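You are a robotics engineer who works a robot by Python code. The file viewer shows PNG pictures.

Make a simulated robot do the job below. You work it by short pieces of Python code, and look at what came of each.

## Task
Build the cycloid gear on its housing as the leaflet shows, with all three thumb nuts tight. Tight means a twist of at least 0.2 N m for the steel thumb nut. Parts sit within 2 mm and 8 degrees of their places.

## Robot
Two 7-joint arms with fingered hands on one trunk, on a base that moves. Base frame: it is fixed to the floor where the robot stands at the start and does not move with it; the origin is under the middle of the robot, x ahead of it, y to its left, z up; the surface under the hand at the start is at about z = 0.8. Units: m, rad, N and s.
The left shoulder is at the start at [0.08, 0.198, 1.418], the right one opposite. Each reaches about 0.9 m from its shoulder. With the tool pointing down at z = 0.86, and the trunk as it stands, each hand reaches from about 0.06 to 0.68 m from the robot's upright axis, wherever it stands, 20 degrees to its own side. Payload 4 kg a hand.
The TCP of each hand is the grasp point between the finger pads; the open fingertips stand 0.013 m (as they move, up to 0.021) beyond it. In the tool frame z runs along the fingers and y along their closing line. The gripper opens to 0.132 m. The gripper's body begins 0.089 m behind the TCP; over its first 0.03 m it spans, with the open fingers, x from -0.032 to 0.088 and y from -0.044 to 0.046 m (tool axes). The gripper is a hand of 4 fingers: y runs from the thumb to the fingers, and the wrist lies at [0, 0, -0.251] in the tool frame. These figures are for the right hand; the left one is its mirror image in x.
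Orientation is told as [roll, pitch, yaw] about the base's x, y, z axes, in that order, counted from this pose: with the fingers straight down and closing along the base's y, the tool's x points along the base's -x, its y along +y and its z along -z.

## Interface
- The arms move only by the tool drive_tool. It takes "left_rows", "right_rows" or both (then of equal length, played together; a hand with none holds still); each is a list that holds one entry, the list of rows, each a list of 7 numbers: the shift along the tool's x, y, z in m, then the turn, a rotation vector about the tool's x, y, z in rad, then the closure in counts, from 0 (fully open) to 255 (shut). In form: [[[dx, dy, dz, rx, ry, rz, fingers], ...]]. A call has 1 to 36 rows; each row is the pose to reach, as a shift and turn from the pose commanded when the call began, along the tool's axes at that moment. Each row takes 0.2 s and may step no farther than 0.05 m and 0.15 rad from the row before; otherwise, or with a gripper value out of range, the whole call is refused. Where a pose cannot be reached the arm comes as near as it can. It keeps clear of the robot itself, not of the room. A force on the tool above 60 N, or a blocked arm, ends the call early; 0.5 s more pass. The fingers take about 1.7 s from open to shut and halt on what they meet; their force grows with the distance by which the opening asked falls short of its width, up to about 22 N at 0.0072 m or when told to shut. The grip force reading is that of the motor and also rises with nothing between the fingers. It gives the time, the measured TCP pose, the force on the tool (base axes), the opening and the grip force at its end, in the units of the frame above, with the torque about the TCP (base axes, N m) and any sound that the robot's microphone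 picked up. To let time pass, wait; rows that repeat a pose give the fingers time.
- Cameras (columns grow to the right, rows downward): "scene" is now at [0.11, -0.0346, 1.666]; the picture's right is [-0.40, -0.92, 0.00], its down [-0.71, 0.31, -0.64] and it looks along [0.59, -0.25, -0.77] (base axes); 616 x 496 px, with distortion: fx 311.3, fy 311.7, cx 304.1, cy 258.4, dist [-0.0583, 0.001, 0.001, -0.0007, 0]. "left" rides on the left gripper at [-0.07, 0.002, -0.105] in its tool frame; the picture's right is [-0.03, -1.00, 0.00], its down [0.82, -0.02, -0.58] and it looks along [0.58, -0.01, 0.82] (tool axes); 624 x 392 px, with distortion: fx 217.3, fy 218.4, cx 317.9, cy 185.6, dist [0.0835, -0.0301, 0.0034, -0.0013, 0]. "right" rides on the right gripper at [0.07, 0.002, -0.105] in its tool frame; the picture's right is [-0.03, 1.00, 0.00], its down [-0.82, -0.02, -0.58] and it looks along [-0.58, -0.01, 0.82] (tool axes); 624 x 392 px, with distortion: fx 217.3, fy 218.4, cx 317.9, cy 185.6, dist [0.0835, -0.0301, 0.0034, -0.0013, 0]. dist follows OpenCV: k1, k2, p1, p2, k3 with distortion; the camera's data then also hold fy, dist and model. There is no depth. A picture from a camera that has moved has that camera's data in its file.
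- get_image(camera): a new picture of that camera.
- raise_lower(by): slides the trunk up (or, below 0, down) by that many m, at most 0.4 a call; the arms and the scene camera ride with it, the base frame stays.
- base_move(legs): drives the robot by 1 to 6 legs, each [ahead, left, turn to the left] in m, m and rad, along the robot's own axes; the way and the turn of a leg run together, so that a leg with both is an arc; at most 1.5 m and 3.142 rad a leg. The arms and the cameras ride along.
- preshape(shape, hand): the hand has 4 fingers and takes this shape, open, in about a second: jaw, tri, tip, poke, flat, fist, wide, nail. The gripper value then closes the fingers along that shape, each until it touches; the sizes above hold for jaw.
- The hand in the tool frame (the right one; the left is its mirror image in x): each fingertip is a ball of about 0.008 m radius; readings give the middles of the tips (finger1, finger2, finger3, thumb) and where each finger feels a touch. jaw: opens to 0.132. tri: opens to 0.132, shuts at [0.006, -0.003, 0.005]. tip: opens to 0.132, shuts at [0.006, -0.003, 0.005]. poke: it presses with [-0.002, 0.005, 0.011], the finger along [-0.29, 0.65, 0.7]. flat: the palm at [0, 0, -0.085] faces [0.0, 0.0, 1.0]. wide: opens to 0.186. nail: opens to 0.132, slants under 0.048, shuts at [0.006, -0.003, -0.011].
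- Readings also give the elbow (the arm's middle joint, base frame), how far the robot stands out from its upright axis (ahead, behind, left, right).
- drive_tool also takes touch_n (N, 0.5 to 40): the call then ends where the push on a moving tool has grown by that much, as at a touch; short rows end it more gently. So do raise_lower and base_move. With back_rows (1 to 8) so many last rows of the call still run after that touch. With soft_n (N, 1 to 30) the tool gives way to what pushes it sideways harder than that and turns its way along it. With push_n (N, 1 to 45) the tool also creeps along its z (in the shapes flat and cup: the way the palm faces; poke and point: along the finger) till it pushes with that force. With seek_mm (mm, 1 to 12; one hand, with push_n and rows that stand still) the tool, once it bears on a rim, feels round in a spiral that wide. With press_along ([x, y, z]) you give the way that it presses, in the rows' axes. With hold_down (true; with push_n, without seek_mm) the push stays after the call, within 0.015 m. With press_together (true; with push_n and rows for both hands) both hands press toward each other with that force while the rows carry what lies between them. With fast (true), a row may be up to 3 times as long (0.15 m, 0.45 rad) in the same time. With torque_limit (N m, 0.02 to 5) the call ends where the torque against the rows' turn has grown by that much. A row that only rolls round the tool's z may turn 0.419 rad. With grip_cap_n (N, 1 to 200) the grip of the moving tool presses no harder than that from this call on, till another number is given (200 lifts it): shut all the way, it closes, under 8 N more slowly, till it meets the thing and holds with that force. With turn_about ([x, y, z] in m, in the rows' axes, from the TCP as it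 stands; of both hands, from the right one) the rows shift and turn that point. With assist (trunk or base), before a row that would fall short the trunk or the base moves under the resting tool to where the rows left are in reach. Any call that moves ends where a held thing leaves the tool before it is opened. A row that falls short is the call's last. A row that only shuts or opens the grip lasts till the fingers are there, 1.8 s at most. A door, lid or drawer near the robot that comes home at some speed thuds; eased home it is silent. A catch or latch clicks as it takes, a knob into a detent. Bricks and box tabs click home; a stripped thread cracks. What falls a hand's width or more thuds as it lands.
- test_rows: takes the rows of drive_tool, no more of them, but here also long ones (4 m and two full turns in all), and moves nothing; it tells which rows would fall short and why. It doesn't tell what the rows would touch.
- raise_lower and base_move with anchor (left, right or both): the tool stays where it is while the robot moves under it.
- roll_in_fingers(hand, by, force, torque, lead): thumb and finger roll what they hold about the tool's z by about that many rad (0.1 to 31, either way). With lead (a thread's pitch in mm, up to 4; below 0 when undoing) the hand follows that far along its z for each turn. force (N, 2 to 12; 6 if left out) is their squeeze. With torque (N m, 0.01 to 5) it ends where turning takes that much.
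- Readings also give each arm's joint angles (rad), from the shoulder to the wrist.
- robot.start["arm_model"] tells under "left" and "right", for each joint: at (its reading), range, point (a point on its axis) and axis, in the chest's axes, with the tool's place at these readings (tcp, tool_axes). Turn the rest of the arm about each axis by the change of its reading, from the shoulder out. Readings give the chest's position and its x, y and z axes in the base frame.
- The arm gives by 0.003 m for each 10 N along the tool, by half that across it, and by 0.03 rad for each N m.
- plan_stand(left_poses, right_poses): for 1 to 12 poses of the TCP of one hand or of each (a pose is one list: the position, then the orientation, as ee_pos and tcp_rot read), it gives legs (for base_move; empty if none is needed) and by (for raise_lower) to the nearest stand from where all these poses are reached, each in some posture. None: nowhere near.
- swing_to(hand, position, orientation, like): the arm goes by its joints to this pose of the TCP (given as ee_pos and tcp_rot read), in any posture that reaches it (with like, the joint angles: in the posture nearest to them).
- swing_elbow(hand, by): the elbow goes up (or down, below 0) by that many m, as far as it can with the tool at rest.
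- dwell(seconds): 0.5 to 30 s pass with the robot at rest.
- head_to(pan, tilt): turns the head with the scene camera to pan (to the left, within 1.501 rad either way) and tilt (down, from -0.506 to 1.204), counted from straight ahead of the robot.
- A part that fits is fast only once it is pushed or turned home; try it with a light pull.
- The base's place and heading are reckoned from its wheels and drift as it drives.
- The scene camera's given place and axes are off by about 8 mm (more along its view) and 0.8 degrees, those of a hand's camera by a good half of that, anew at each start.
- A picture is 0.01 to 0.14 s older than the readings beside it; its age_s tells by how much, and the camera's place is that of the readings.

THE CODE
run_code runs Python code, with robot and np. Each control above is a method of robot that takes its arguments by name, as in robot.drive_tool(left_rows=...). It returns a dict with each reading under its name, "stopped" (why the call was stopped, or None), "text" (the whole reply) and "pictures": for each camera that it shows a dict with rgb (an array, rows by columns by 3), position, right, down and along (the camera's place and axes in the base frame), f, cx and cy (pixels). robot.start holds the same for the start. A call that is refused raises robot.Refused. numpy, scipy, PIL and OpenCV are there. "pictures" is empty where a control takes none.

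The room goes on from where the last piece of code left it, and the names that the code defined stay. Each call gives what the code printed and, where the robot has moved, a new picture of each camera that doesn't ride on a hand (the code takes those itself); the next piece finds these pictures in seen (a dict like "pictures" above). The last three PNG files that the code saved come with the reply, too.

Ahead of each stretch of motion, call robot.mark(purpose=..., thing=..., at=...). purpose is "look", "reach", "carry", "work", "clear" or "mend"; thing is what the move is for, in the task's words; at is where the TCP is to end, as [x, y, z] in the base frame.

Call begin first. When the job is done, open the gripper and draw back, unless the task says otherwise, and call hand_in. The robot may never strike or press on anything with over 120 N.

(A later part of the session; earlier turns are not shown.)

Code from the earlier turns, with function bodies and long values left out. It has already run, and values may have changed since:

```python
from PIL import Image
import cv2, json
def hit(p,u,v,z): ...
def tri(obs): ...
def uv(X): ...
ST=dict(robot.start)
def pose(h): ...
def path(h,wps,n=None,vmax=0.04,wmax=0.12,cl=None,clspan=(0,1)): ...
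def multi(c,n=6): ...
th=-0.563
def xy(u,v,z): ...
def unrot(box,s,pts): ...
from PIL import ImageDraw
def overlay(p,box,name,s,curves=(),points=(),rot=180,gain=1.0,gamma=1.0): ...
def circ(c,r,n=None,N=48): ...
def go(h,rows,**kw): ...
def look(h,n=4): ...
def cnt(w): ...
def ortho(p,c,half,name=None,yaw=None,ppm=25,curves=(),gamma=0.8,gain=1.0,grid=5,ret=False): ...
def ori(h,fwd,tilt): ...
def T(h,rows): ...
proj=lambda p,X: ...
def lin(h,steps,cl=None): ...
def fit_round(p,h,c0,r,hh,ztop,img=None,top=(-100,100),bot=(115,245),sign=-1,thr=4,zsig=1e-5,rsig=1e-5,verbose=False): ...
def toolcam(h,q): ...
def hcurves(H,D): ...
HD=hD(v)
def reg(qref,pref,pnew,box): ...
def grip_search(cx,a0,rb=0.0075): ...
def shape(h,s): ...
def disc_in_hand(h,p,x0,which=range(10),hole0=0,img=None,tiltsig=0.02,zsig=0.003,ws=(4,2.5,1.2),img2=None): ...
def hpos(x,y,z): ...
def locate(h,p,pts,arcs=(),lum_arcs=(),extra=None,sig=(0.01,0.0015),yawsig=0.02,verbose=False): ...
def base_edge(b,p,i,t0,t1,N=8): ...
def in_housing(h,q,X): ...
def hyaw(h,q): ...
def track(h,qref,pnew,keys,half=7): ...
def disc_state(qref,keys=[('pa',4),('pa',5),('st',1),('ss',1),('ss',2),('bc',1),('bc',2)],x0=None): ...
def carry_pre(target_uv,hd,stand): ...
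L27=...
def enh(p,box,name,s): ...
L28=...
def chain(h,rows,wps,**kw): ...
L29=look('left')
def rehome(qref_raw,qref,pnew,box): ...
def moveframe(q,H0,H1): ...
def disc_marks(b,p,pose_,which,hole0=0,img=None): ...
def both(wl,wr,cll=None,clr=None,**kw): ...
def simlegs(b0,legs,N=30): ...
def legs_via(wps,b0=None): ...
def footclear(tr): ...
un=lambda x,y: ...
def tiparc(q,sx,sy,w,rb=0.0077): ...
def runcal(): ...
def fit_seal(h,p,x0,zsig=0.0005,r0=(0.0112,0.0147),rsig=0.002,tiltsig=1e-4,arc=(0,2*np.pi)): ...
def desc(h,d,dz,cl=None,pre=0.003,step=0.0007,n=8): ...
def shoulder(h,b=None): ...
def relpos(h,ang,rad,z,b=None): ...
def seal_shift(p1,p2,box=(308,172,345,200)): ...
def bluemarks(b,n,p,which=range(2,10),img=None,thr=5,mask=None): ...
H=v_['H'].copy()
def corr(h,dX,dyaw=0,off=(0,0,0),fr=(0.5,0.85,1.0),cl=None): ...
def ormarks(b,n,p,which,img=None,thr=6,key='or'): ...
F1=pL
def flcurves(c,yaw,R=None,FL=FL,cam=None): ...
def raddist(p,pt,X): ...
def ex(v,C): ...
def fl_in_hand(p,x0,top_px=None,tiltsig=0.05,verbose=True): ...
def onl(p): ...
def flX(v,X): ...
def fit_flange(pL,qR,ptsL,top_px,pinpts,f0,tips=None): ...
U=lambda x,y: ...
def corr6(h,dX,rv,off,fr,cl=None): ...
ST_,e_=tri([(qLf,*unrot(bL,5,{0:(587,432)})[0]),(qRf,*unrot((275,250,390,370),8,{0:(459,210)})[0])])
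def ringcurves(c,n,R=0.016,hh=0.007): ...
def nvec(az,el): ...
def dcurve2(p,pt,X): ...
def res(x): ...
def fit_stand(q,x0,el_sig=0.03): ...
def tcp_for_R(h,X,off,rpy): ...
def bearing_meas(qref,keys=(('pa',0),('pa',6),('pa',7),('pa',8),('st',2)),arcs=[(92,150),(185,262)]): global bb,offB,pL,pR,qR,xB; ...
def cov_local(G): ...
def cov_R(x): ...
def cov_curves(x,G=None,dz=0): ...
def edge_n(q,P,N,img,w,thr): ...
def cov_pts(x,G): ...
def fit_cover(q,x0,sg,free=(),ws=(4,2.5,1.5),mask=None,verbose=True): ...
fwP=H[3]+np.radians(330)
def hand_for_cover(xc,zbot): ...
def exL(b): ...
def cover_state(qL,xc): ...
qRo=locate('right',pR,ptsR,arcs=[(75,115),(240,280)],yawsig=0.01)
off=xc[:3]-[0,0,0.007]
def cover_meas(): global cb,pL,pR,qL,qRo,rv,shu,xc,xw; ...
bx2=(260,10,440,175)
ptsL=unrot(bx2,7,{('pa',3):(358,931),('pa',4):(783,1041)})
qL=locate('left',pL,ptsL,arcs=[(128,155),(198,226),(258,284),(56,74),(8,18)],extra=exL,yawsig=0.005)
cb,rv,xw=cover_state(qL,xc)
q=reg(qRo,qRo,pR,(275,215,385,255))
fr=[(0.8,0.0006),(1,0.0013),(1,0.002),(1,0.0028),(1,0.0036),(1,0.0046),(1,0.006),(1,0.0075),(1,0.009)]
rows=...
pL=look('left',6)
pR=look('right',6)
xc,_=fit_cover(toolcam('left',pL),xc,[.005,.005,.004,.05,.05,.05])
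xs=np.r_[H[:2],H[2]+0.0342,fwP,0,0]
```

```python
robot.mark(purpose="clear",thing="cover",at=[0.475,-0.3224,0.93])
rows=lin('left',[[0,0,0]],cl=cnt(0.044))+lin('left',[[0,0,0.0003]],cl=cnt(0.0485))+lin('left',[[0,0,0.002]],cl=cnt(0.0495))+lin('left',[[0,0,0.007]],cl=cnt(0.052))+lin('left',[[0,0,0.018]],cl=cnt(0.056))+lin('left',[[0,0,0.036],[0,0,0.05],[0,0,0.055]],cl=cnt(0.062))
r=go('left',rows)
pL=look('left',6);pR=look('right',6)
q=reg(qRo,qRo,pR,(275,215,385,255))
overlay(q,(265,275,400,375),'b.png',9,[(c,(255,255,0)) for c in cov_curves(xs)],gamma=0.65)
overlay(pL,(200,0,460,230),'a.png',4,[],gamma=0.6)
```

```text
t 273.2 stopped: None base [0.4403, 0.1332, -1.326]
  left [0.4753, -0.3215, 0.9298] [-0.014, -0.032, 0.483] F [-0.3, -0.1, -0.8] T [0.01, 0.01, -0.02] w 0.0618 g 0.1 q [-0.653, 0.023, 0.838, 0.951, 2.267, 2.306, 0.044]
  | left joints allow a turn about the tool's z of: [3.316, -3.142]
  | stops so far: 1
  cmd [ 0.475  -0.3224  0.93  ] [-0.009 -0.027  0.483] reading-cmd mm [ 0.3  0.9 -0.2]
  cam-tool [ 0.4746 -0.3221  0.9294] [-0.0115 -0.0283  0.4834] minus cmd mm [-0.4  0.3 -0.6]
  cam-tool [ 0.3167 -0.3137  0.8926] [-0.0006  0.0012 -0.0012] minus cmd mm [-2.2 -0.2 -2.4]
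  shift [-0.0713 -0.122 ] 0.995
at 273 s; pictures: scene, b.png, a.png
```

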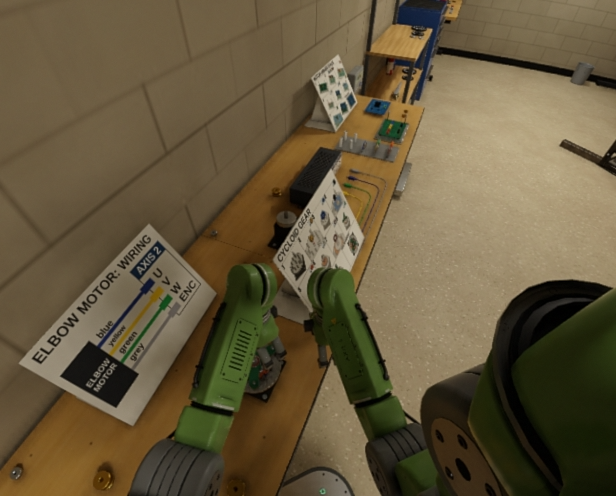

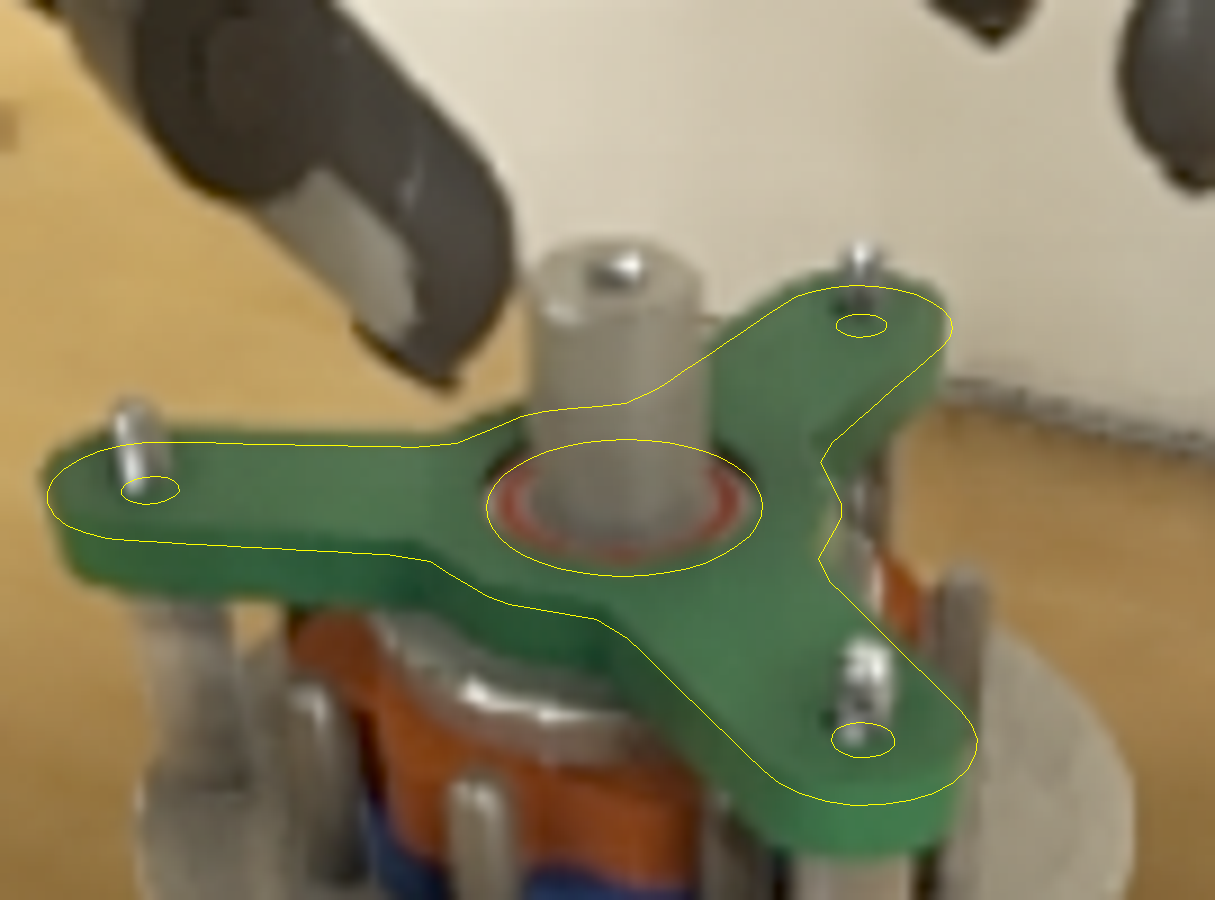

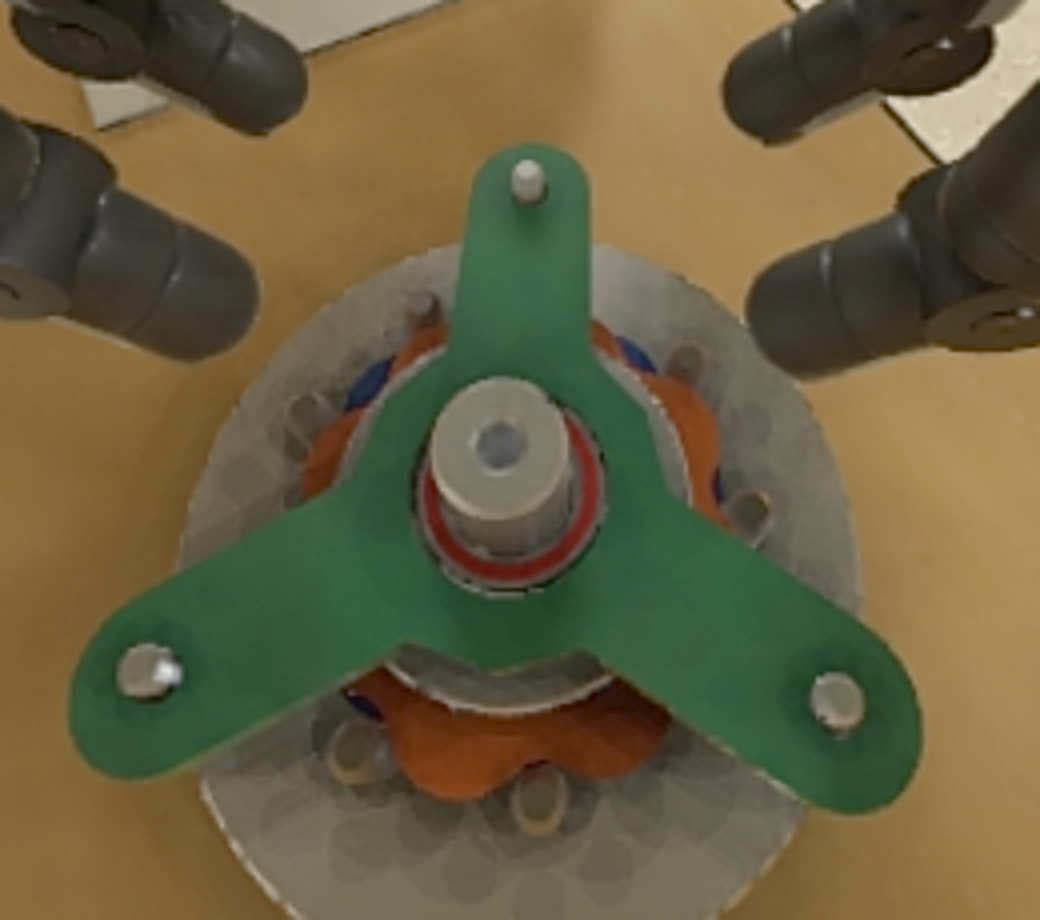

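```python
CovTopL=pL;CovTopR=pR
N1=xy(0.998,0.445,0.808)
for k,v in list(globals().items()):
    if isinstance(v,dict) and 'rgb' in v and 'position' in v:
        try:
            d=N1-np.array(v['position'])
            if d@np.array(v['along'])>0.5*np.linalg.norm(d):
                u=proj(v,N1)[0]
                if 0<u[0]<620 and 0<u[1]<v['rgb'].shape[0]: print(k,u.round(),np.linalg.norm(d).round(2),uv(v['position']).round(2))
        except Exception as e: pass
```

```text
S0 [237. 215.] 1.3 [0.11 0.03 1.67]
S1 [238. 218.] 1.31 [0.11 0.03 1.68]
L1 [154. 326.] 0.97 [0.09 0.48 1.13]
S2 [ 70. 280.] 1.36 [ 0.09 -0.07  1.68]
R2 [601. 339.] 1.14 [ 0.24 -0.35  1.09]
L2 [364. 310.] 0.77 [0.31 0.32 1.14]
R3 [595. 210.] 1.04 [ 0.37 -0.34  1.07]
L4 [317. 290.] 0.67 [0.42 0.46 1.14]
R4 [393. 392.] 0.89 [ 0.35 -0.13  1.  ]
L4f [321. 292.] 0.67 [0.42 0.45 1.14]
L5 [361. 361.] 0.51 [0.52 0.37 0.96]
q [384. 392.] 0.87 [ 0.38 -0.14  1.  ]
L5f [361. 362.] 0.5 [0.52 0.37 0.96]
L6 [389. 279.] 0.51 [0.5  0.39 0.92]
L7 [393. 291.] 0.51 [0.5  0.38 0.9 ]
L8 [390. 288.] 0.51 [0.5  0.39 0.9 ]
L9 [390. 287.] 0.51 [0.5  0.39 0.9 ]
L10 [513. 375.] 0.49 [0.52 0.41 0.92]
L11 [514. 375.] 0.49 [0.52 0.41 0.92]
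L12 [512. 375.] 0.49 [0.52 0.41 0.92]
L13 [510. 368.] 0.49 [0.52 0.41 0.93]
R14 [393. 392.] 0.89 [ 0.35 -0.13  1.  ]
qR [405. 349.] 0.7 [ 0.53 -0.03  1.03]
R15 [393. 392.] 0.89 [ 0.35 -0.13  1.  ]
qR4 [392. 391.] 0.89 [ 0.35 -0.13  1.  ]
R16 [393. 392.] 0.89 [ 0.35 -0.13  1.  ]
R17 [393. 392.] 0.89 [ 0.35 -0.13  1.  ]
L18 [529. 354.] 0.51 [0.51 0.54 0.95]
L19 [546. 379.] 0.51 [0.51 0.54 0.92]
L20 [538. 369.] 0.51 [0.51 0.54 0.93]
R21 [393. 392.] 0.89 [ 0.35 -0.13  1.  ]
R22 [393. 392.] 0.89 [ 0.35 -0.13  1.  ]
R23 [393. 392.] 0.89 [ 0.35 -0.13  1.  ]
R24 [393. 392.] 0.89 [ 0.35 -0.13  1.  ]
R25 [393. 392.] 0.89 [ 0.35 -0.13  1.  ]
R26 [393. 392.] 0.89 [ 0.35 -0.13  1.  ]
S3 [106. 287.] 1.23 [0.19 0.07 1.66]
L27 [269. 190.] 0.31 [0.82 0.51 1.05]
S4 [ 22. 469.] 1.09 [0.35 0.23 1.66]
q6 [384. 279.] 0.51 [0.5  0.4  0.92]
L28 [222. 155.] 0.17 [0.92 0.51 0.94]
L29 [248. 237.] 0.17 [0.9  0.54 0.92]
L30 [251. 228.] 0.18 [0.9  0.54 0.93]
qR4_A [396. 391.] 0.89 [ 0.35 -0.14  1.  ]
pS [ 24. 462.] 1.07 [0.36 0.25 1.64]
hiS [ 28. 471.] 1.11 [0.35 0.23 1.68]
pA [571. 320.] 1.56 [ 0.84 -1.05  1.21]
pB [571. 320.] 1.56 [ 0.84 -1.05  1.21]
Rref_or [386. 392.] 0.87 [ 0.38 -0.14  0.99]
qRon [385. 390.] 0.87 [ 0.38 -0.14  1.  ]
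F1 [396. 243.] 0.31 [0.77 0.35 1.  ]
F2 [435. 197.] 0.21 [0.88 0.35 0.95]
q2 [436. 196.] 0.21 [0.88 0.35 0.95]
F3 [435. 197.] 0.21 [0.88 0.35 0.95]
F4 [424. 180.] 0.22 [0.88 0.35 0.98]
F5R [386. 392.] 0.87 [ 0.38 -0.14  0.99]
F6R [386. 392.] 0.87 [ 0.38 -0.14  0.99]
F7R [385. 392.] 0.87 [ 0.38 -0.14  1.  ]
qc [597. 212.] 0.9 [ 0.46 -0.16  1.21]
qRf [385. 390.] 0.87 [ 0.38 -0.14  1.  ]
qR0 [494. 333.] 0.69 [ 0.52 -0.01  1.03]
StR [493. 336.] 0.69 [ 0.52 -0.01  1.02]
qS0 [263. 354.] 0.7 [ 0.56 -0.06  1.02]
qRref [408. 354.] 0.7 [ 0.53 -0.03  1.02]
qRtop [405. 349.] 0.7 [ 0.53 -0.03  1.03]
pRtop [405. 350.] 0.7 [ 0.53 -0.03  1.03]
qRo [384. 392.] 0.87 [ 0.38 -0.14  1.  ]
at 273 s; pictures: none, as the robot has not moved
```

```python
def sv(p,n): Image.fromarray(p['rgb']).resize((1248,784),Image.BICUBIC).rotate(180).save(n)
sv(L27,'a.png');sv(F1,'b.png')
bxn=(175,110,270,200);overlay(L28,bxn,'c.png',10,[],gamma=0.7)
```

```text
at 273 s; pictures: a.png, b.png, c.png
```

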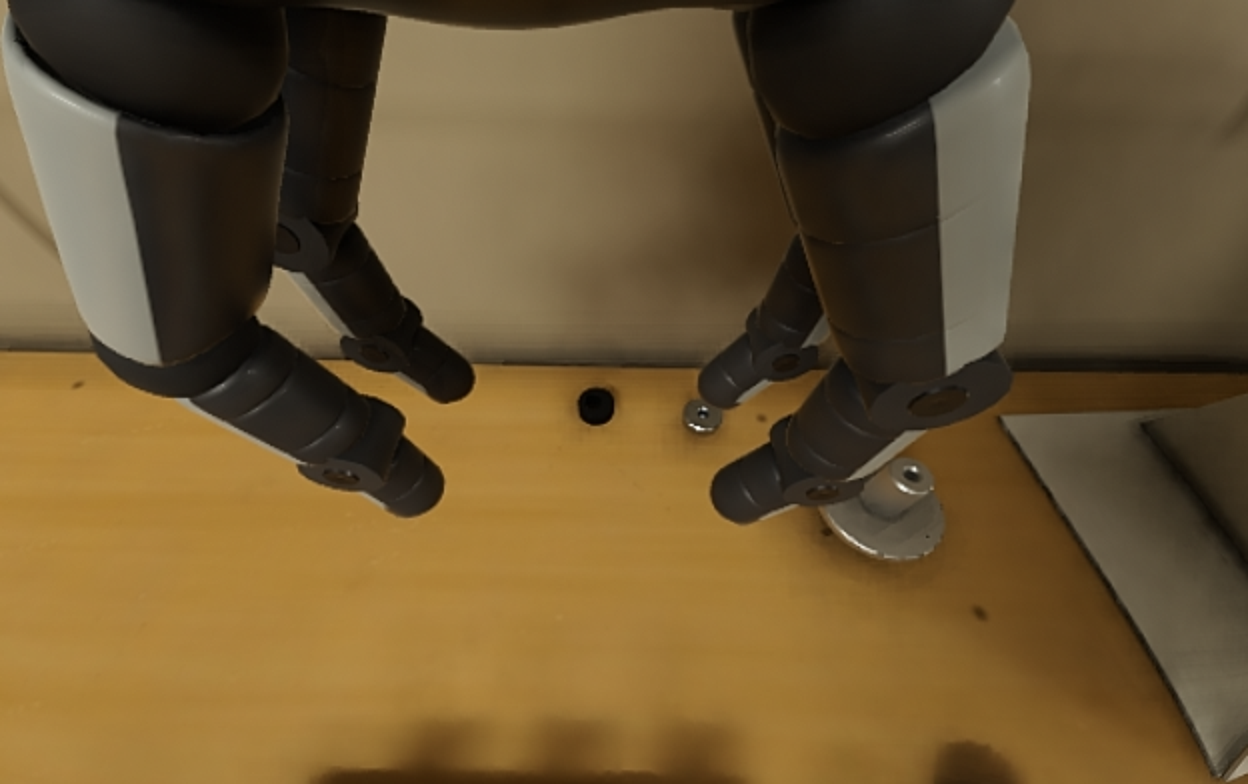

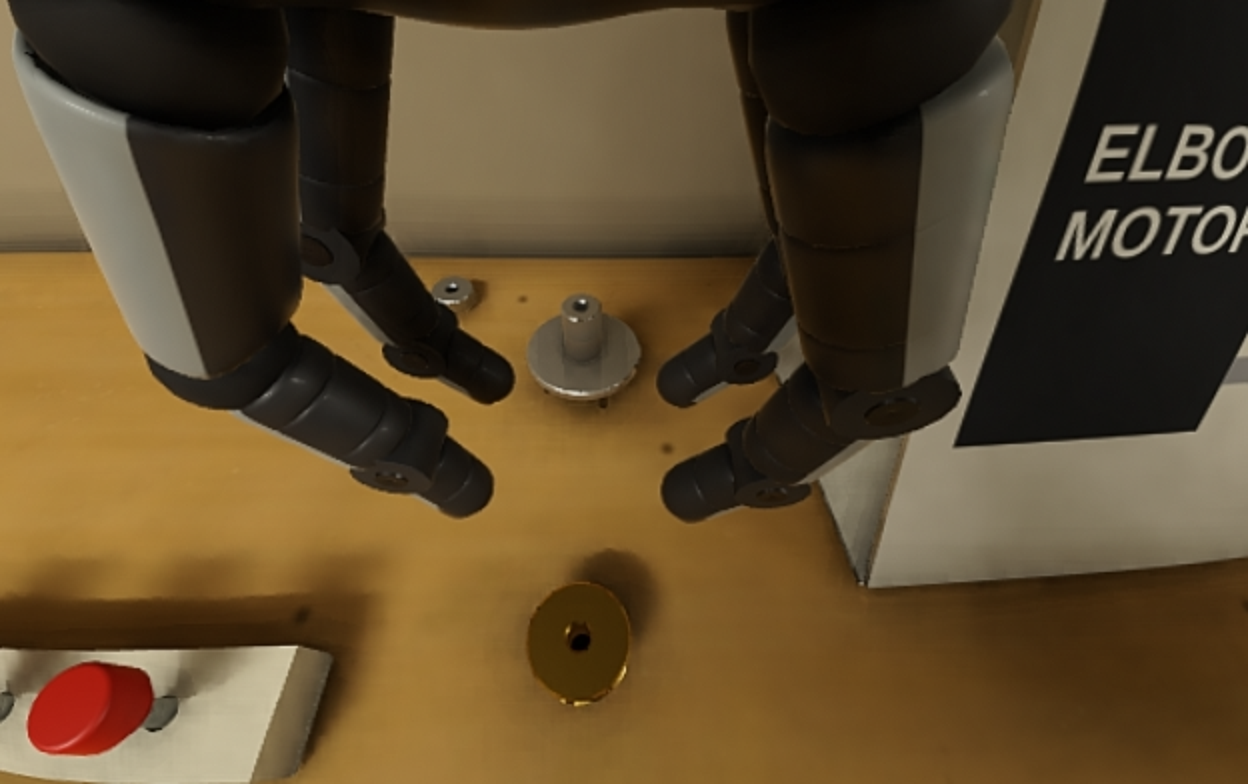

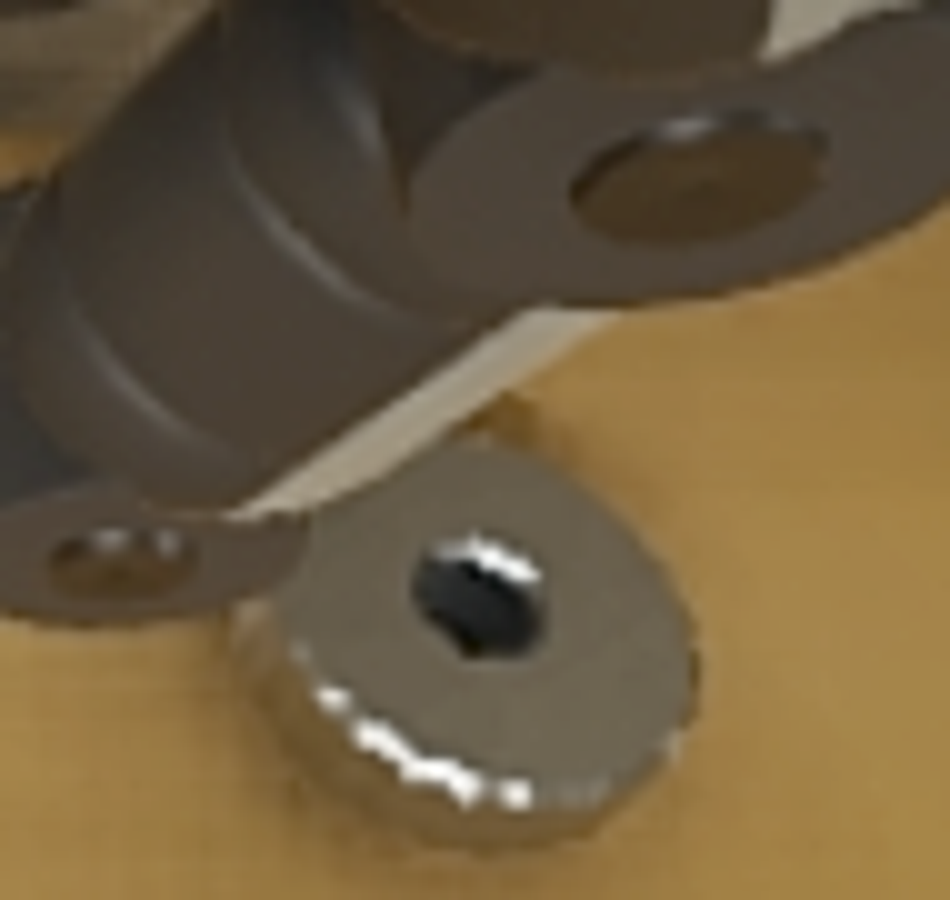

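```python
cands=[(k,v) for k,v in list(globals().items()) if isinstance(v,dict) and 'rgb' in v and 'tips' in v]
for k,v in cands:
    t=np.array(v['tips'])
    if abs(t[0,1])<0.03 and t[0,2]>0: print(k,t[0],t[1],end=' | ')
print()
c=fit_round(L28,'left',hit(L28,*unrot(bxn,10,{0:(480,597)})[0],0.8145),0.012,0.006,0.8145,top=(-60,110),bot=None,sign=0,rsig=0.003);print(c,uv(c[:3]))
obs=[(L28,*unrot(bxn,10,{0:(480,597)})[0]),(L27,*un(703,414)),(F1,*un(451,289))]
X,e=tri(obs);print(uv(X),e)
for p_,(x,y) in ((L27,(620,366)),(F1,(620,254))): print('wall',uv(hit(p_,*un(x,y),0.8015)))
for k in ('L29','L30','F2','F4'):
    p_=globals()[k];u=proj(p_,N1)[0].astype(int);overlay(p_,(u[0]-30,u[1]-30,u[0]+30,u[1]+30),k+'.png',8,[],gamma=0.7)
im=Image.new('RGB',(960,960))
for i,k in enumerate(('L29','L30','F2','F4')): im.paste(Image.open(k+'.png'),(480*(i%2),480*(i//2)))
im.save('a.png')
```

```text
L6 [-0.0179  0.0219  0.0034] [0.0178 0.0221 0.0036] | L7 [-0.0179  0.0273  0.0061] [0.0175 0.0274 0.0045] | L8 [-0.0182  0.0131  0.0022] [0.0181 0.0052 0.0046] | L9 [-0.0171  0.0259  0.0051] [0.0179 0.0259 0.0044] | L10 [-0.0178  0.0202  0.0049] [0.0178 0.0194 0.0054] | L11 [-0.0179  0.0076  0.0064] [0.0178 0.007  0.0059] | L12 [-0.0173  0.0066  0.0052] [0.0181 0.0049 0.0037] | L13 [-0.0173  0.0066  0.0052] [0.0181 0.0049 0.0037] | L14 [-0.0173  0.0066  0.0052] [0.0181 0.0049 0.0037] | L15 [-0.0173  0.0066  0.0052] [0.0181 0.0049 0.0037] | L16 [-0.0173  0.0066  0.0052] [0.0181 0.0049 0.0037] | L28 [-0.0184  0.021   0.0061] [0.0175 0.0212 0.0054] | L29 [-0.0179  0.0118  0.0048] [0.0174 0.0121 0.0056] | L30 [-0.0173  0.0041  0.004 ] [0.0178 0.0049 0.0038] | L31 [-0.0173  0.0041  0.004 ] [0.0178 0.0049 0.0038] | L32 [-0.0173  0.0041  0.004 ] [0.0178 0.0049 0.0038] | L33 [-0.0173  0.0041  0.004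 ] [0.0178 0.0045 0.005 ] | held_R [0.0183 0.0057 0.004 ] [-0.0177  0.0099  0.0042] | p_ [-0.0173  0.0066  0.0052] [0.0181 0.0049 0.0037] | Rref_or [0.0182 0.0038 0.0046] [-0.0181  0.0029  0.0026] | F2 [-0.0179  0.0281  0.0049] [0.0178 0.0277 0.0054] | F3 [-0.0182  0.0169  0.0045] [0.0186 0.0074 0.0059] | F4 [-0.0183  0.0148  0.0041] [0.018  0.0039 0.0041] | F5 [-0.0183  0.0148  0.0041] [0.018  0.0039 0.0041] | F5R [0.0182 0.0038 0.0046] [-0.0181  0.0029  0.0026] | F6 [-0.018   0.0137  0.0037] [0.018  0.0039 0.0041] | F6R [0.0182 0.0038 0.0046] [-0.0181  0.0029  0.0026] | F7 [-0.0182  0.0091  0.0023] [0.0187 0.0025 0.0032] | F7R [0.0182 0.0038 0.0046] [-0.0181  0.0029  0.0026] | Rref_fl [0.0182 0.0038 0.0046] [-0.0181  0.0029  0.0026] | 
[ 1.0721 -0.142   0.8145  0.013 ] [0.9824 0.4521 0.8145]
[0.9884 0.4484 0.8136] [array([-2. ,  6.7]), array([-2.3,  2.2]), array([ 3., -6.])]
wall [1.0361 0.5057 0.8015]
wall [1.0508 0.3344 0.8015]
at 273 s; pictures: F2.png, F4.png, a.png
```

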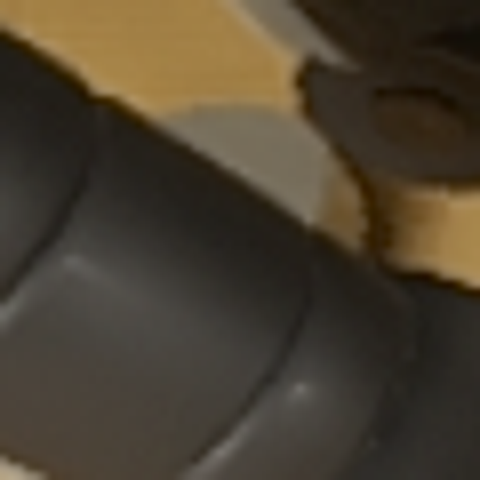

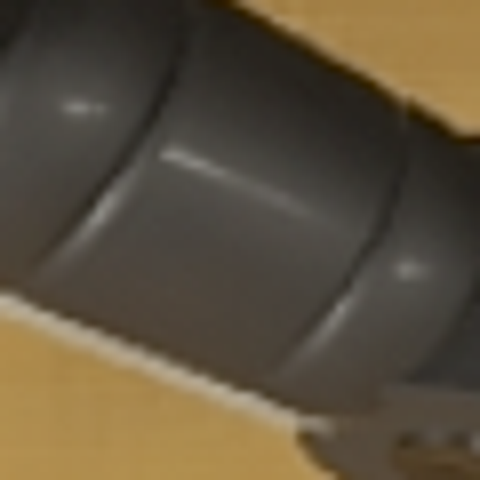

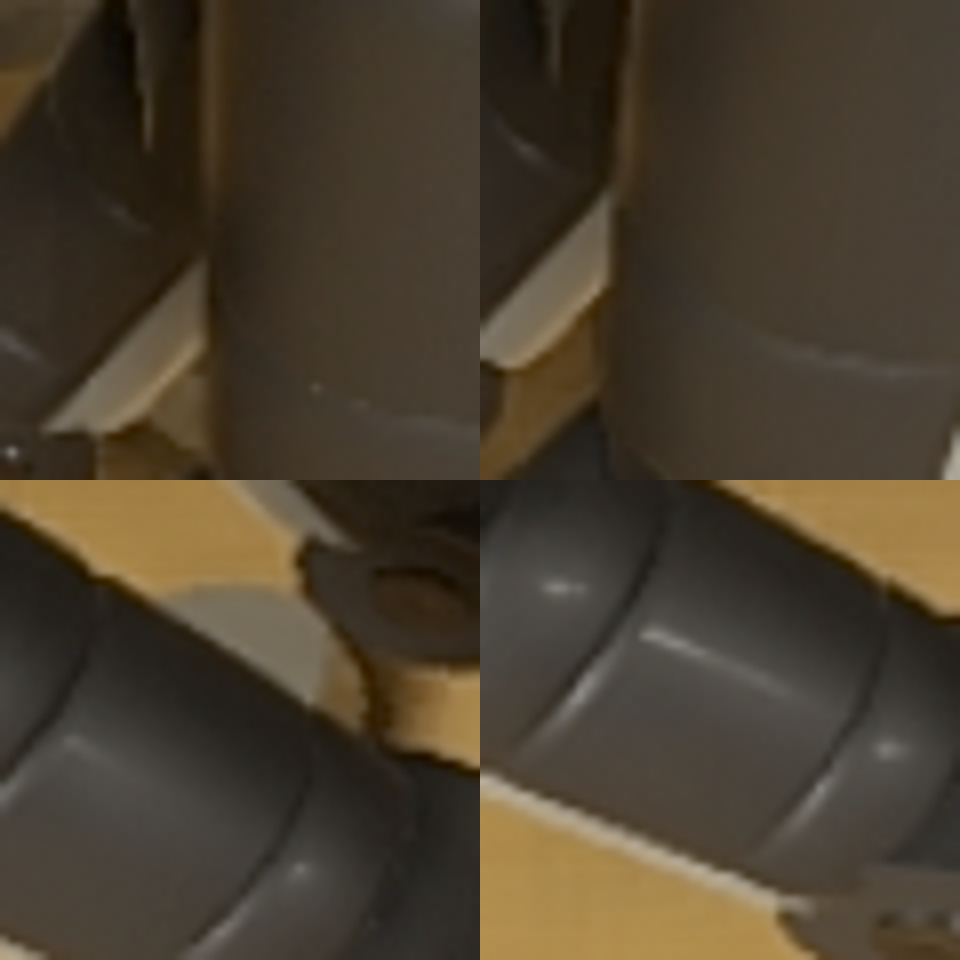

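```python
def sideview(p,h,Y,name,ppm=8,xr=(-0.085,0.085),zr=(-0.02,0.07)):
    q=toolcam(h,p);xs=np.arange(xr[0],xr[1],0.001/ppm);zs=np.arange(zr[1],zr[0],-0.001/ppm);X,Z=np.meshgrid(xs[::4],zs[::4])
    u=proj(q,np.c_[X.ravel(),np.full(X.size,Y),Z.ravel()]).reshape(*X.shape,2).astype(np.float32)
    u=cv2.resize(u,(len(xs),len(zs)));a=cv2.remap(p['rgb'],u[...,0],u[...,1],cv2.INTER_CUBIC)
    im=Image.fromarray((255*(a/255.)**0.6).astype(np.uint8));d=ImageDraw.Draw(im)
    for x in np.arange(-80,81,10):
        for z in np.arange(-20,70,10):
            px=(x/1000-xr[0])*1000*ppm;pz=(zr[1]-z/1000)*1000*ppm;r_=6 if x==0 and z==0 else 2;d.line([px-r_,pz,px+r_,pz],fill=(255,0,0));d.line([px,pz-r_,px,pz+r_],fill=(255,0,0))
    im.save(name)
sideview(L29,'left',0.018,'a.png');sideview(L29,'left',-0.018,'b.png')
```

```text
at 273 s; pictures: a.png, b.png
```

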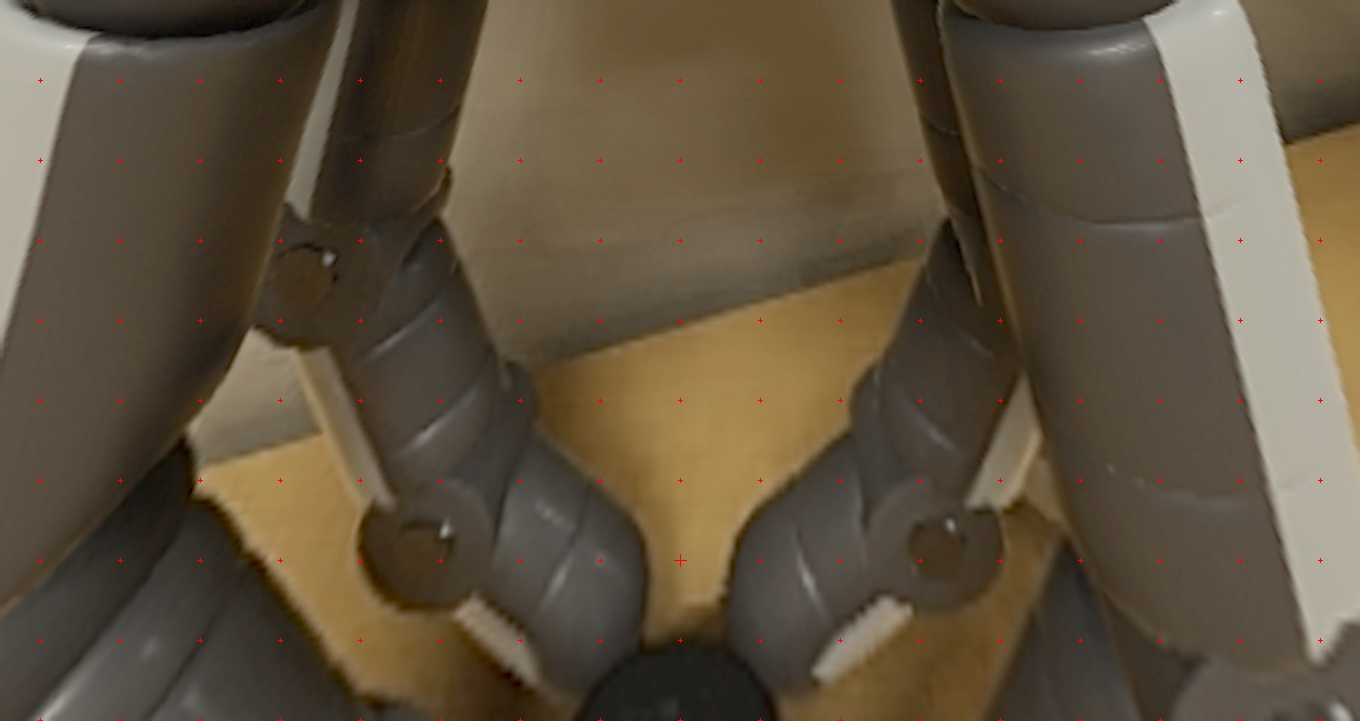

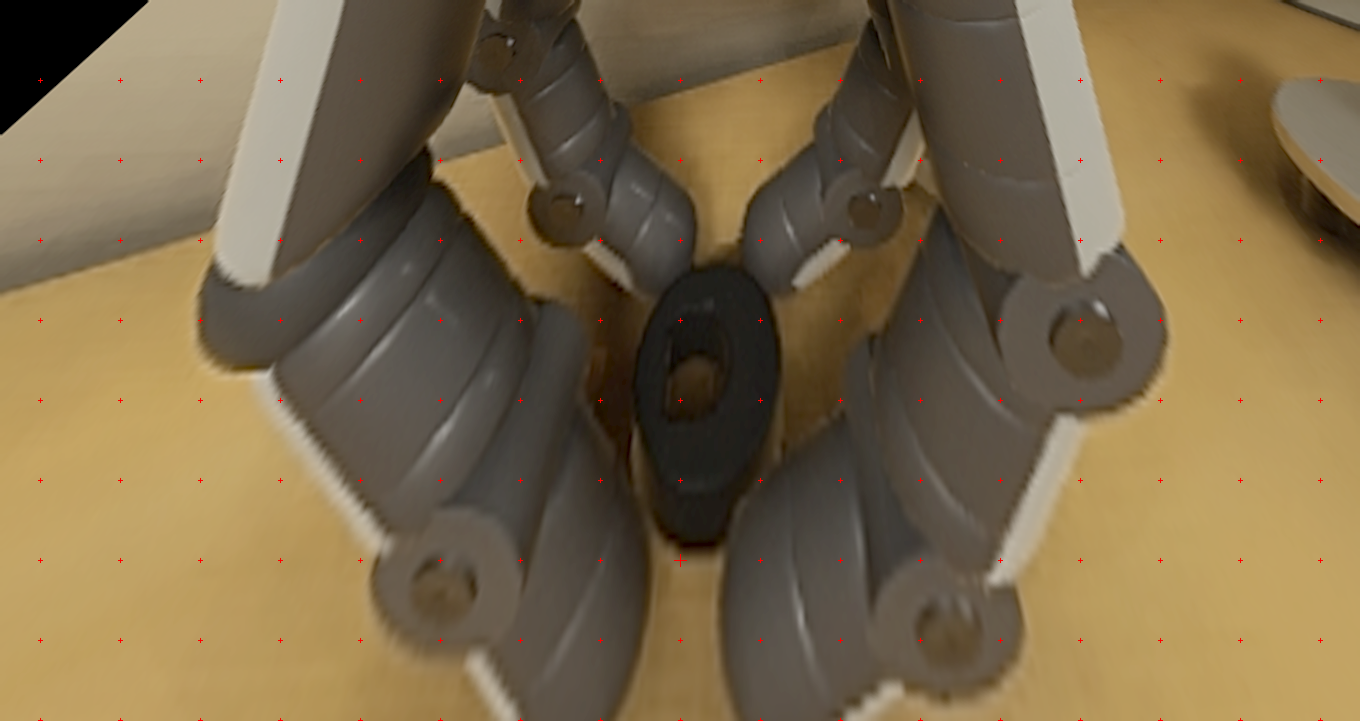

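```python
N1=hit(F1,*un(451,289),0.8145);print(uv(N1))
robot.mark(purpose="reach",thing="first steel thumb nut",at=[float(N1[0]),float(N1[1]),0.815])
shape('left','tip');print(ST['left_fingertips'])
u1=uv(N1)
wps=[(xy(0.61,0.14,0.955),ori('left',th+np.radians(-80),0.0)),(xy(0.72,0.36,0.965),ori('left',th+np.radians(-25),0.03)),(xy(0.88,u1[1]-0.005,0.93),ori('left',th,0.06)),(xy(u1[0]-0.014,u1[1],0.852),ori('left',th,0.06))]
rows=path('left',wps,vmax=0.042,wmax=0.14,cl=cnt(0.024),clspan=(0,0.55));print(len(rows),T('left',rows))
```

```text
[0.9986 0.446  0.8145]
[[-0.0178, 0.0735, 0.0061], [0.0187, 0.0735, 0.0052], [0.0182, -0.0735, 0.006], [-0.0183, -0.0736, 0.0056]]
23 left hand would fall short: row 12, 13, 14, 15, 16, 17, 18, 19, 20, 21, 22, 23 (row 12: the arm would meet the robot's body; short by 0.02 m and 0.07 rad; another posture of the arm reaches the last pose; with assist the robot looks for a place from which the rows are in reach)
at 274 s; pictures: scene
```

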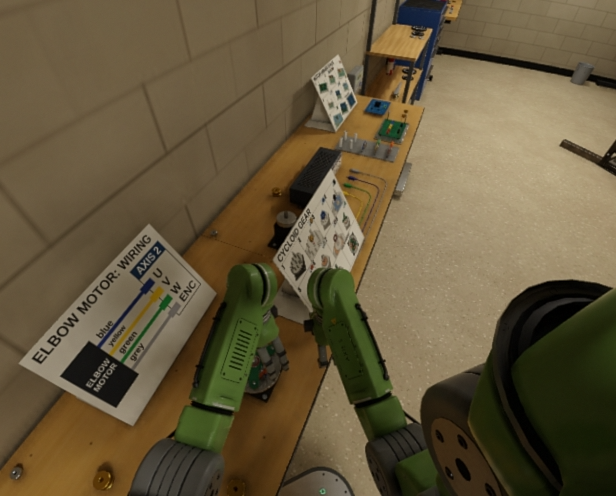

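```python
wps=[(xy(0.675,0.14,0.965),ori('left',th+np.radians(-85),0.02)),(xy(0.775,0.31,0.975),ori('left',th+np.radians(-35),0.05)),(xy(0.885,0.42,0.935),ori('left',th-0.05,0.06)),(xy(u1[0]-0.014,u1[1],0.852),ori('left',th,0.06))]
rows=path('left',wps,vmax=0.042,wmax=0.14,cl=cnt(0.024),clspan=(0,0.5));t_=T('left',rows);print(len(rows),t_)
if t_.startswith('every'):
    r=go('left',rows)
    print(ST['left_fingertips'])
    pL=look('left',6);sv(pL,'a.png')
```

```text
25 every row is in reach
t 279.9 stopped: None base [0.4403, 0.1332, -1.326]
  left [1.0726, -0.1473, 0.8543] [0.0, 0.058, 2.575] F [0.1, 0.2, 0.5] T [0.0, -0.01, -0.02] w 0.0237 g 0.1 q [0.801, 0.23, 0.38, 1.056, 2.503, 1.96, 0.894]
  | left joints allow a turn about the tool's z of: [4.014, -2.094]
  | stops so far: 1
  cmd [ 1.0707 -0.1483  0.852 ] [0.     0.06   2.5786] reading-cmd mm [1.9 1.  2.3]
[[-0.0183, 0.0194, 0.0056], [0.0186, 0.0198, 0.0049], [0.018, -0.0198, 0.0052], [-0.0194, -0.0203, 0.0051]]
  cam-tool [ 1.0729 -0.1483  0.8543] [0.0004 0.0588 2.5744] minus cmd mm [2.2 0.  2.3]
at 280 s; pictures: scene, a.png
```

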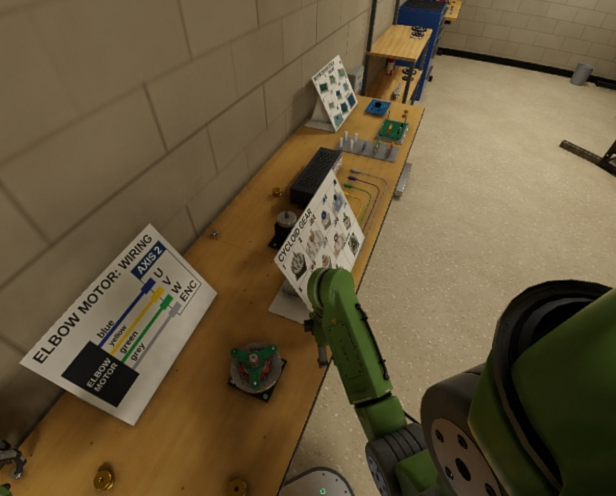

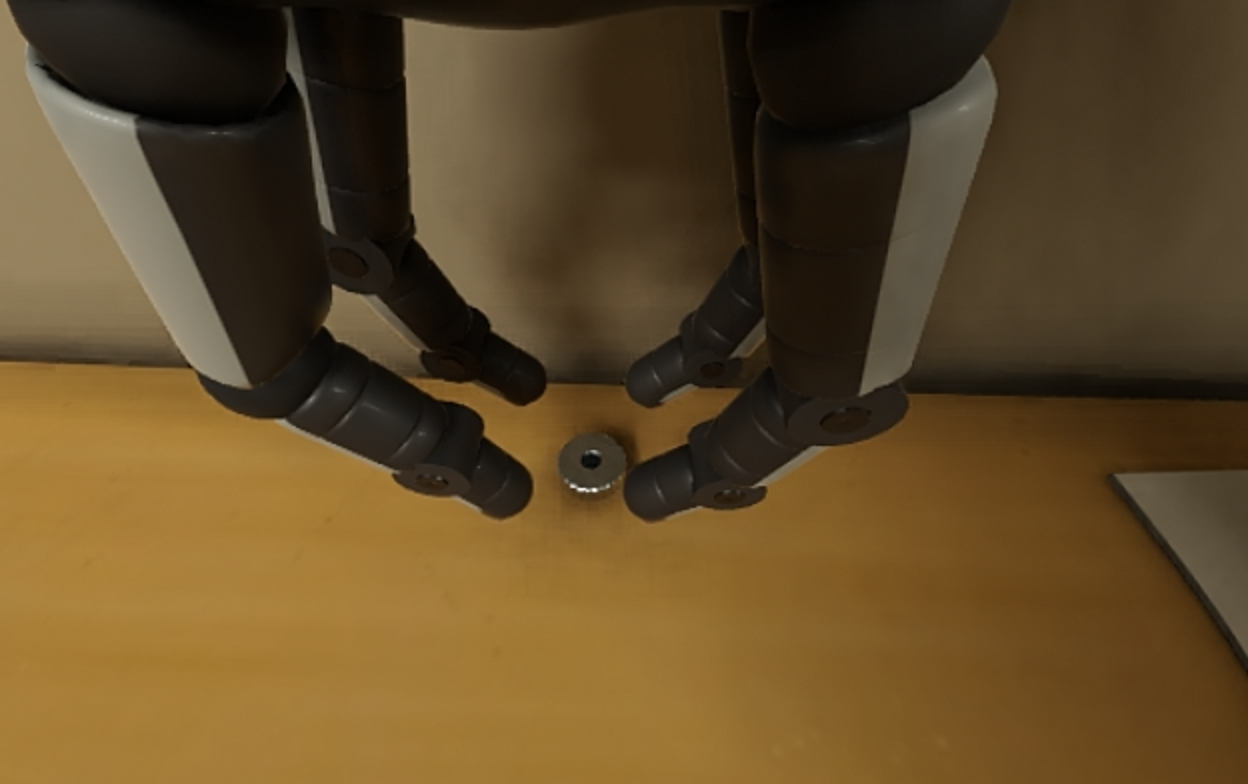

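```python
N1a=pL
bxn=(300,130,356,190);overlay(pL,bxn,'a.png',16,[],gamma=0.7)
print('wall',uv(hit(pL,*un(586,383),0.8015)))
c=hit(pL,*un(591,460),0.8145);print(uv(c))
X,e=tri([(pL,*un(591,460)),(F1,*un(451,289))]);print(uv(X),e)
ortho(pL,c,0.02,'b.png',yaw=th-np.pi/2,ppm=22,gamma=0.7)
```

```text
wall [1.0487 0.4507 0.8015]
[0.9987 0.4457 0.8145]
[0.9984 0.4458 0.8148] [array([ 0.2, -0.1]), array([-0.1,  0.1])]
at 280 s; pictures: a.png, b.png
```

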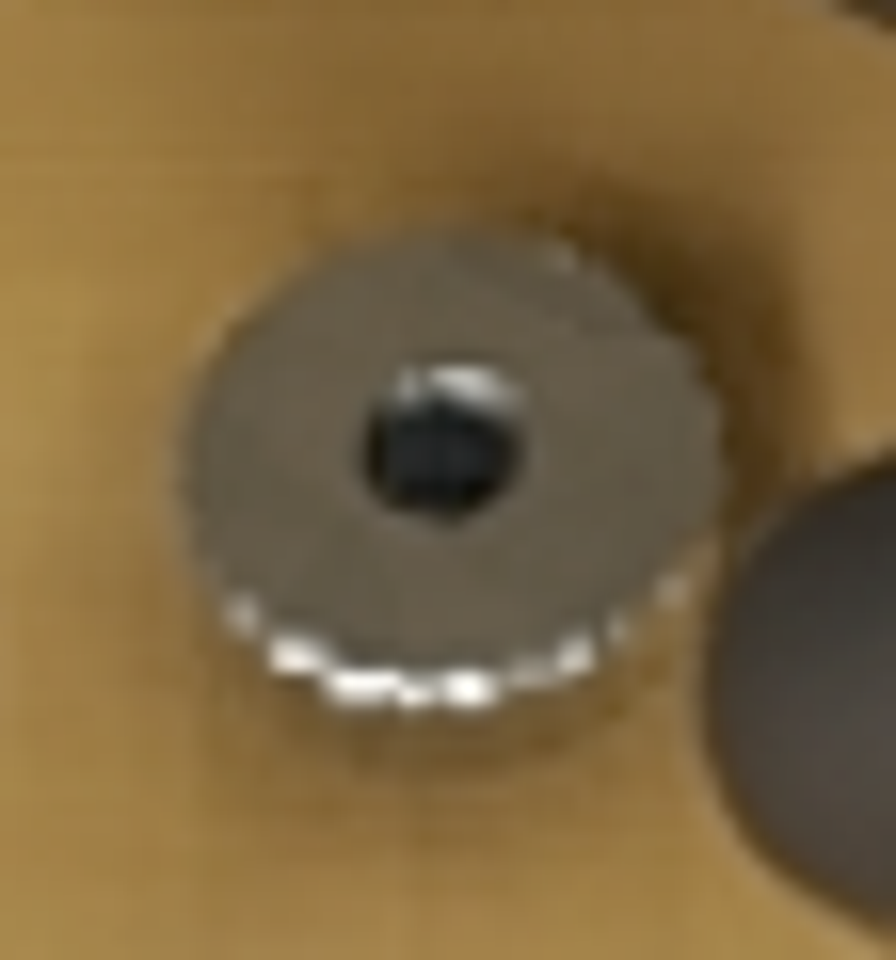

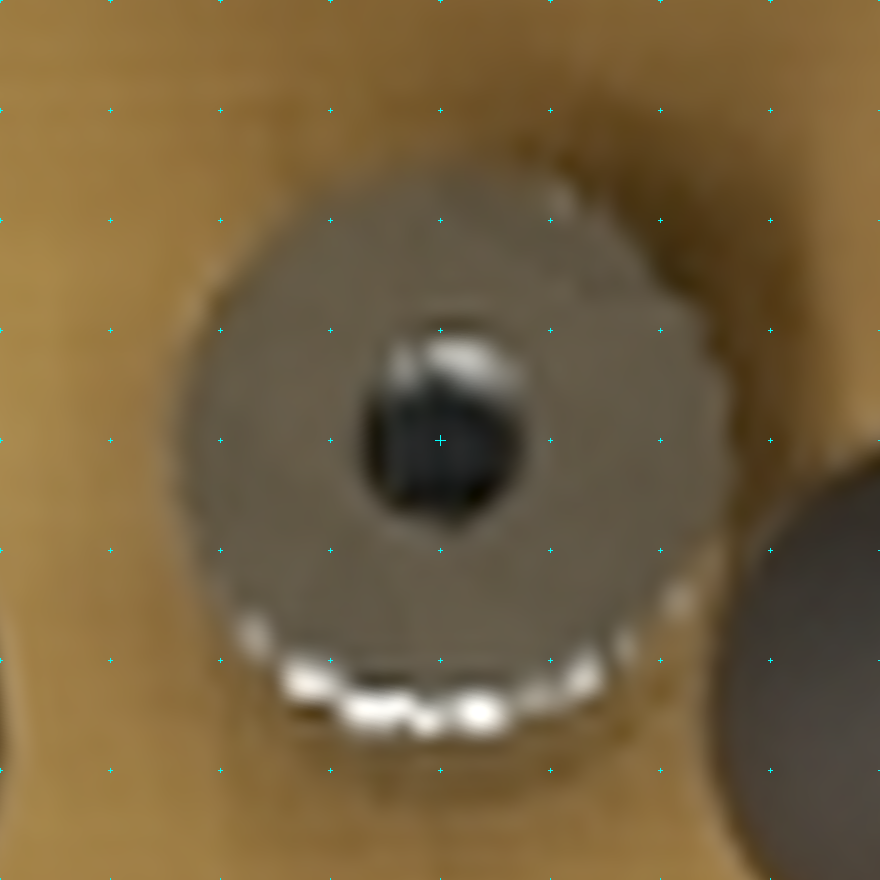

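```python
S=multi('scene',3)
t,R=pose('right');W=t+R@np.array([0,0,-0.251]);W2=t+R@np.array([0,0,-0.181])
cv=[circ(W,0.04),(circ(W,0.05),(0,255,255)),(circ(W2,0.04),(255,255,0))]
overlay(S,(270,230,420,400),'a.png',6,cv,[W,W2],rot=0,gamma=0.7)
print(ST['stands out'])
```

```text
[0.483, 0.275, 0.608, 0.316]
at 280 s; pictures: a.png
```

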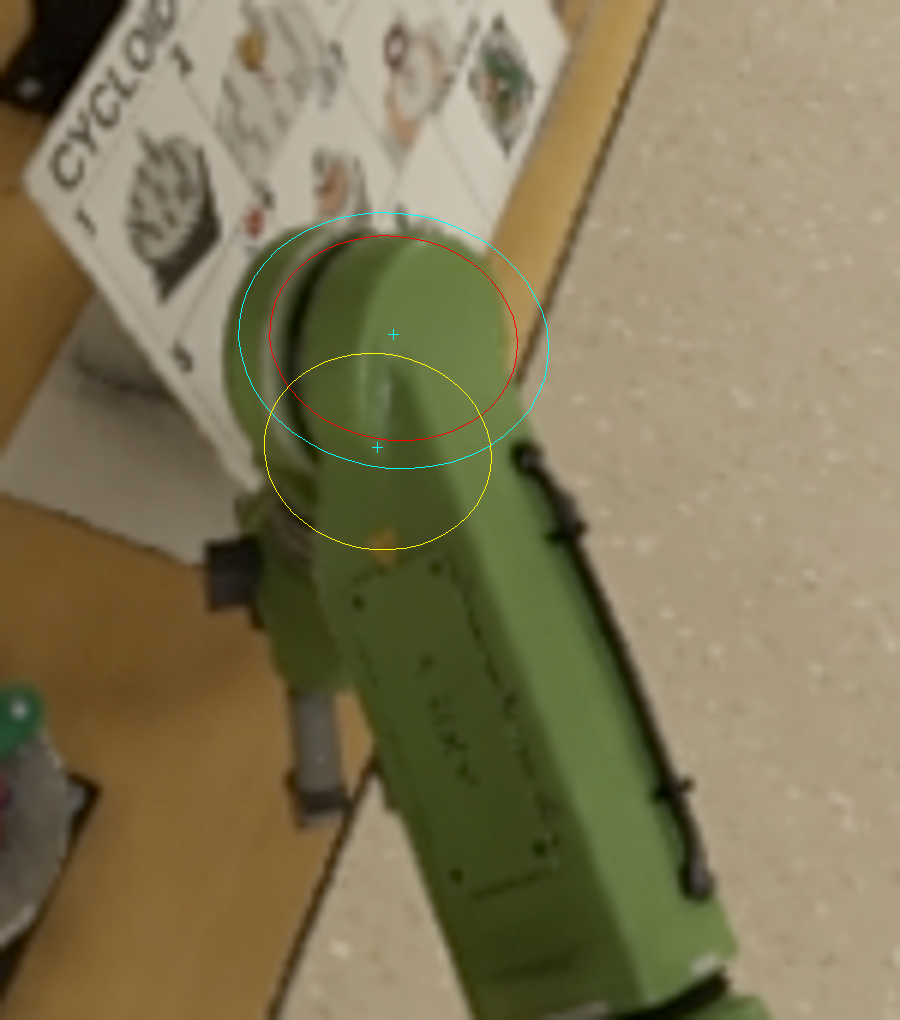

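```python
Nc=xy(0.9985,0.4453,0.812)
e1=ori('left',th,0.045)
tg=tcp_for_R('left',Nc,[0,-0.0003,-0.005],e1)
p0,_=pose('left');dlt=tg-pL['t'];tgc=p0+dlt;print(dlt*1000)
rows=path('left',[(p0+dlt*[0.85,0.85,0.45],e1),(tgc+[0,0,0.008],e1),(tgc,e1)],n=6,cl=cnt(0.018))
r=go('left',rows,touch_n=3)
pL=look('left',6);ql=toolcam('left',pL)
ortho(ql,np.array([0,0,-0.002]),0.03,'a.png',yaw=0,ppm=16,gamma=0.7)
print(ST['left_fingertips'])
```

```text
[  9.2295  -8.0788 -37.2873]
t 282.7 stopped: None base [0.4403, 0.1332, -1.326]
  left [1.0817, -0.1564, 0.8161] [0.0, 0.051, 2.575] F [-0.7, -0.5, -0.4] T [0.0, -0.01, 0.01] w 0.0188 g 0.1 q [0.792, 0.346, 0.257, 0.927, 2.59, 1.78, 0.99]
  | left joints allow a turn about the tool's z of: [4.014, -1.92]
  | stops so far: 1
  cmd [ 1.0799 -0.1564  0.8147] [0.     0.045  2.5786] reading-cmd mm [ 1.8 -0.   1.4]
  cam-tool [ 1.0817 -0.1566  0.8159] [-0.001   0.0524  2.5778] minus cmd mm [ 1.8 -0.2  1.2]
[[-0.0174, 0.0165, 0.0053], [0.0183, 0.0171, 0.005], [0.0176, -0.0171, 0.0046], [-0.0191, -0.0175, 0.0053]]
at 283 s; pictures: scene, a.png
```

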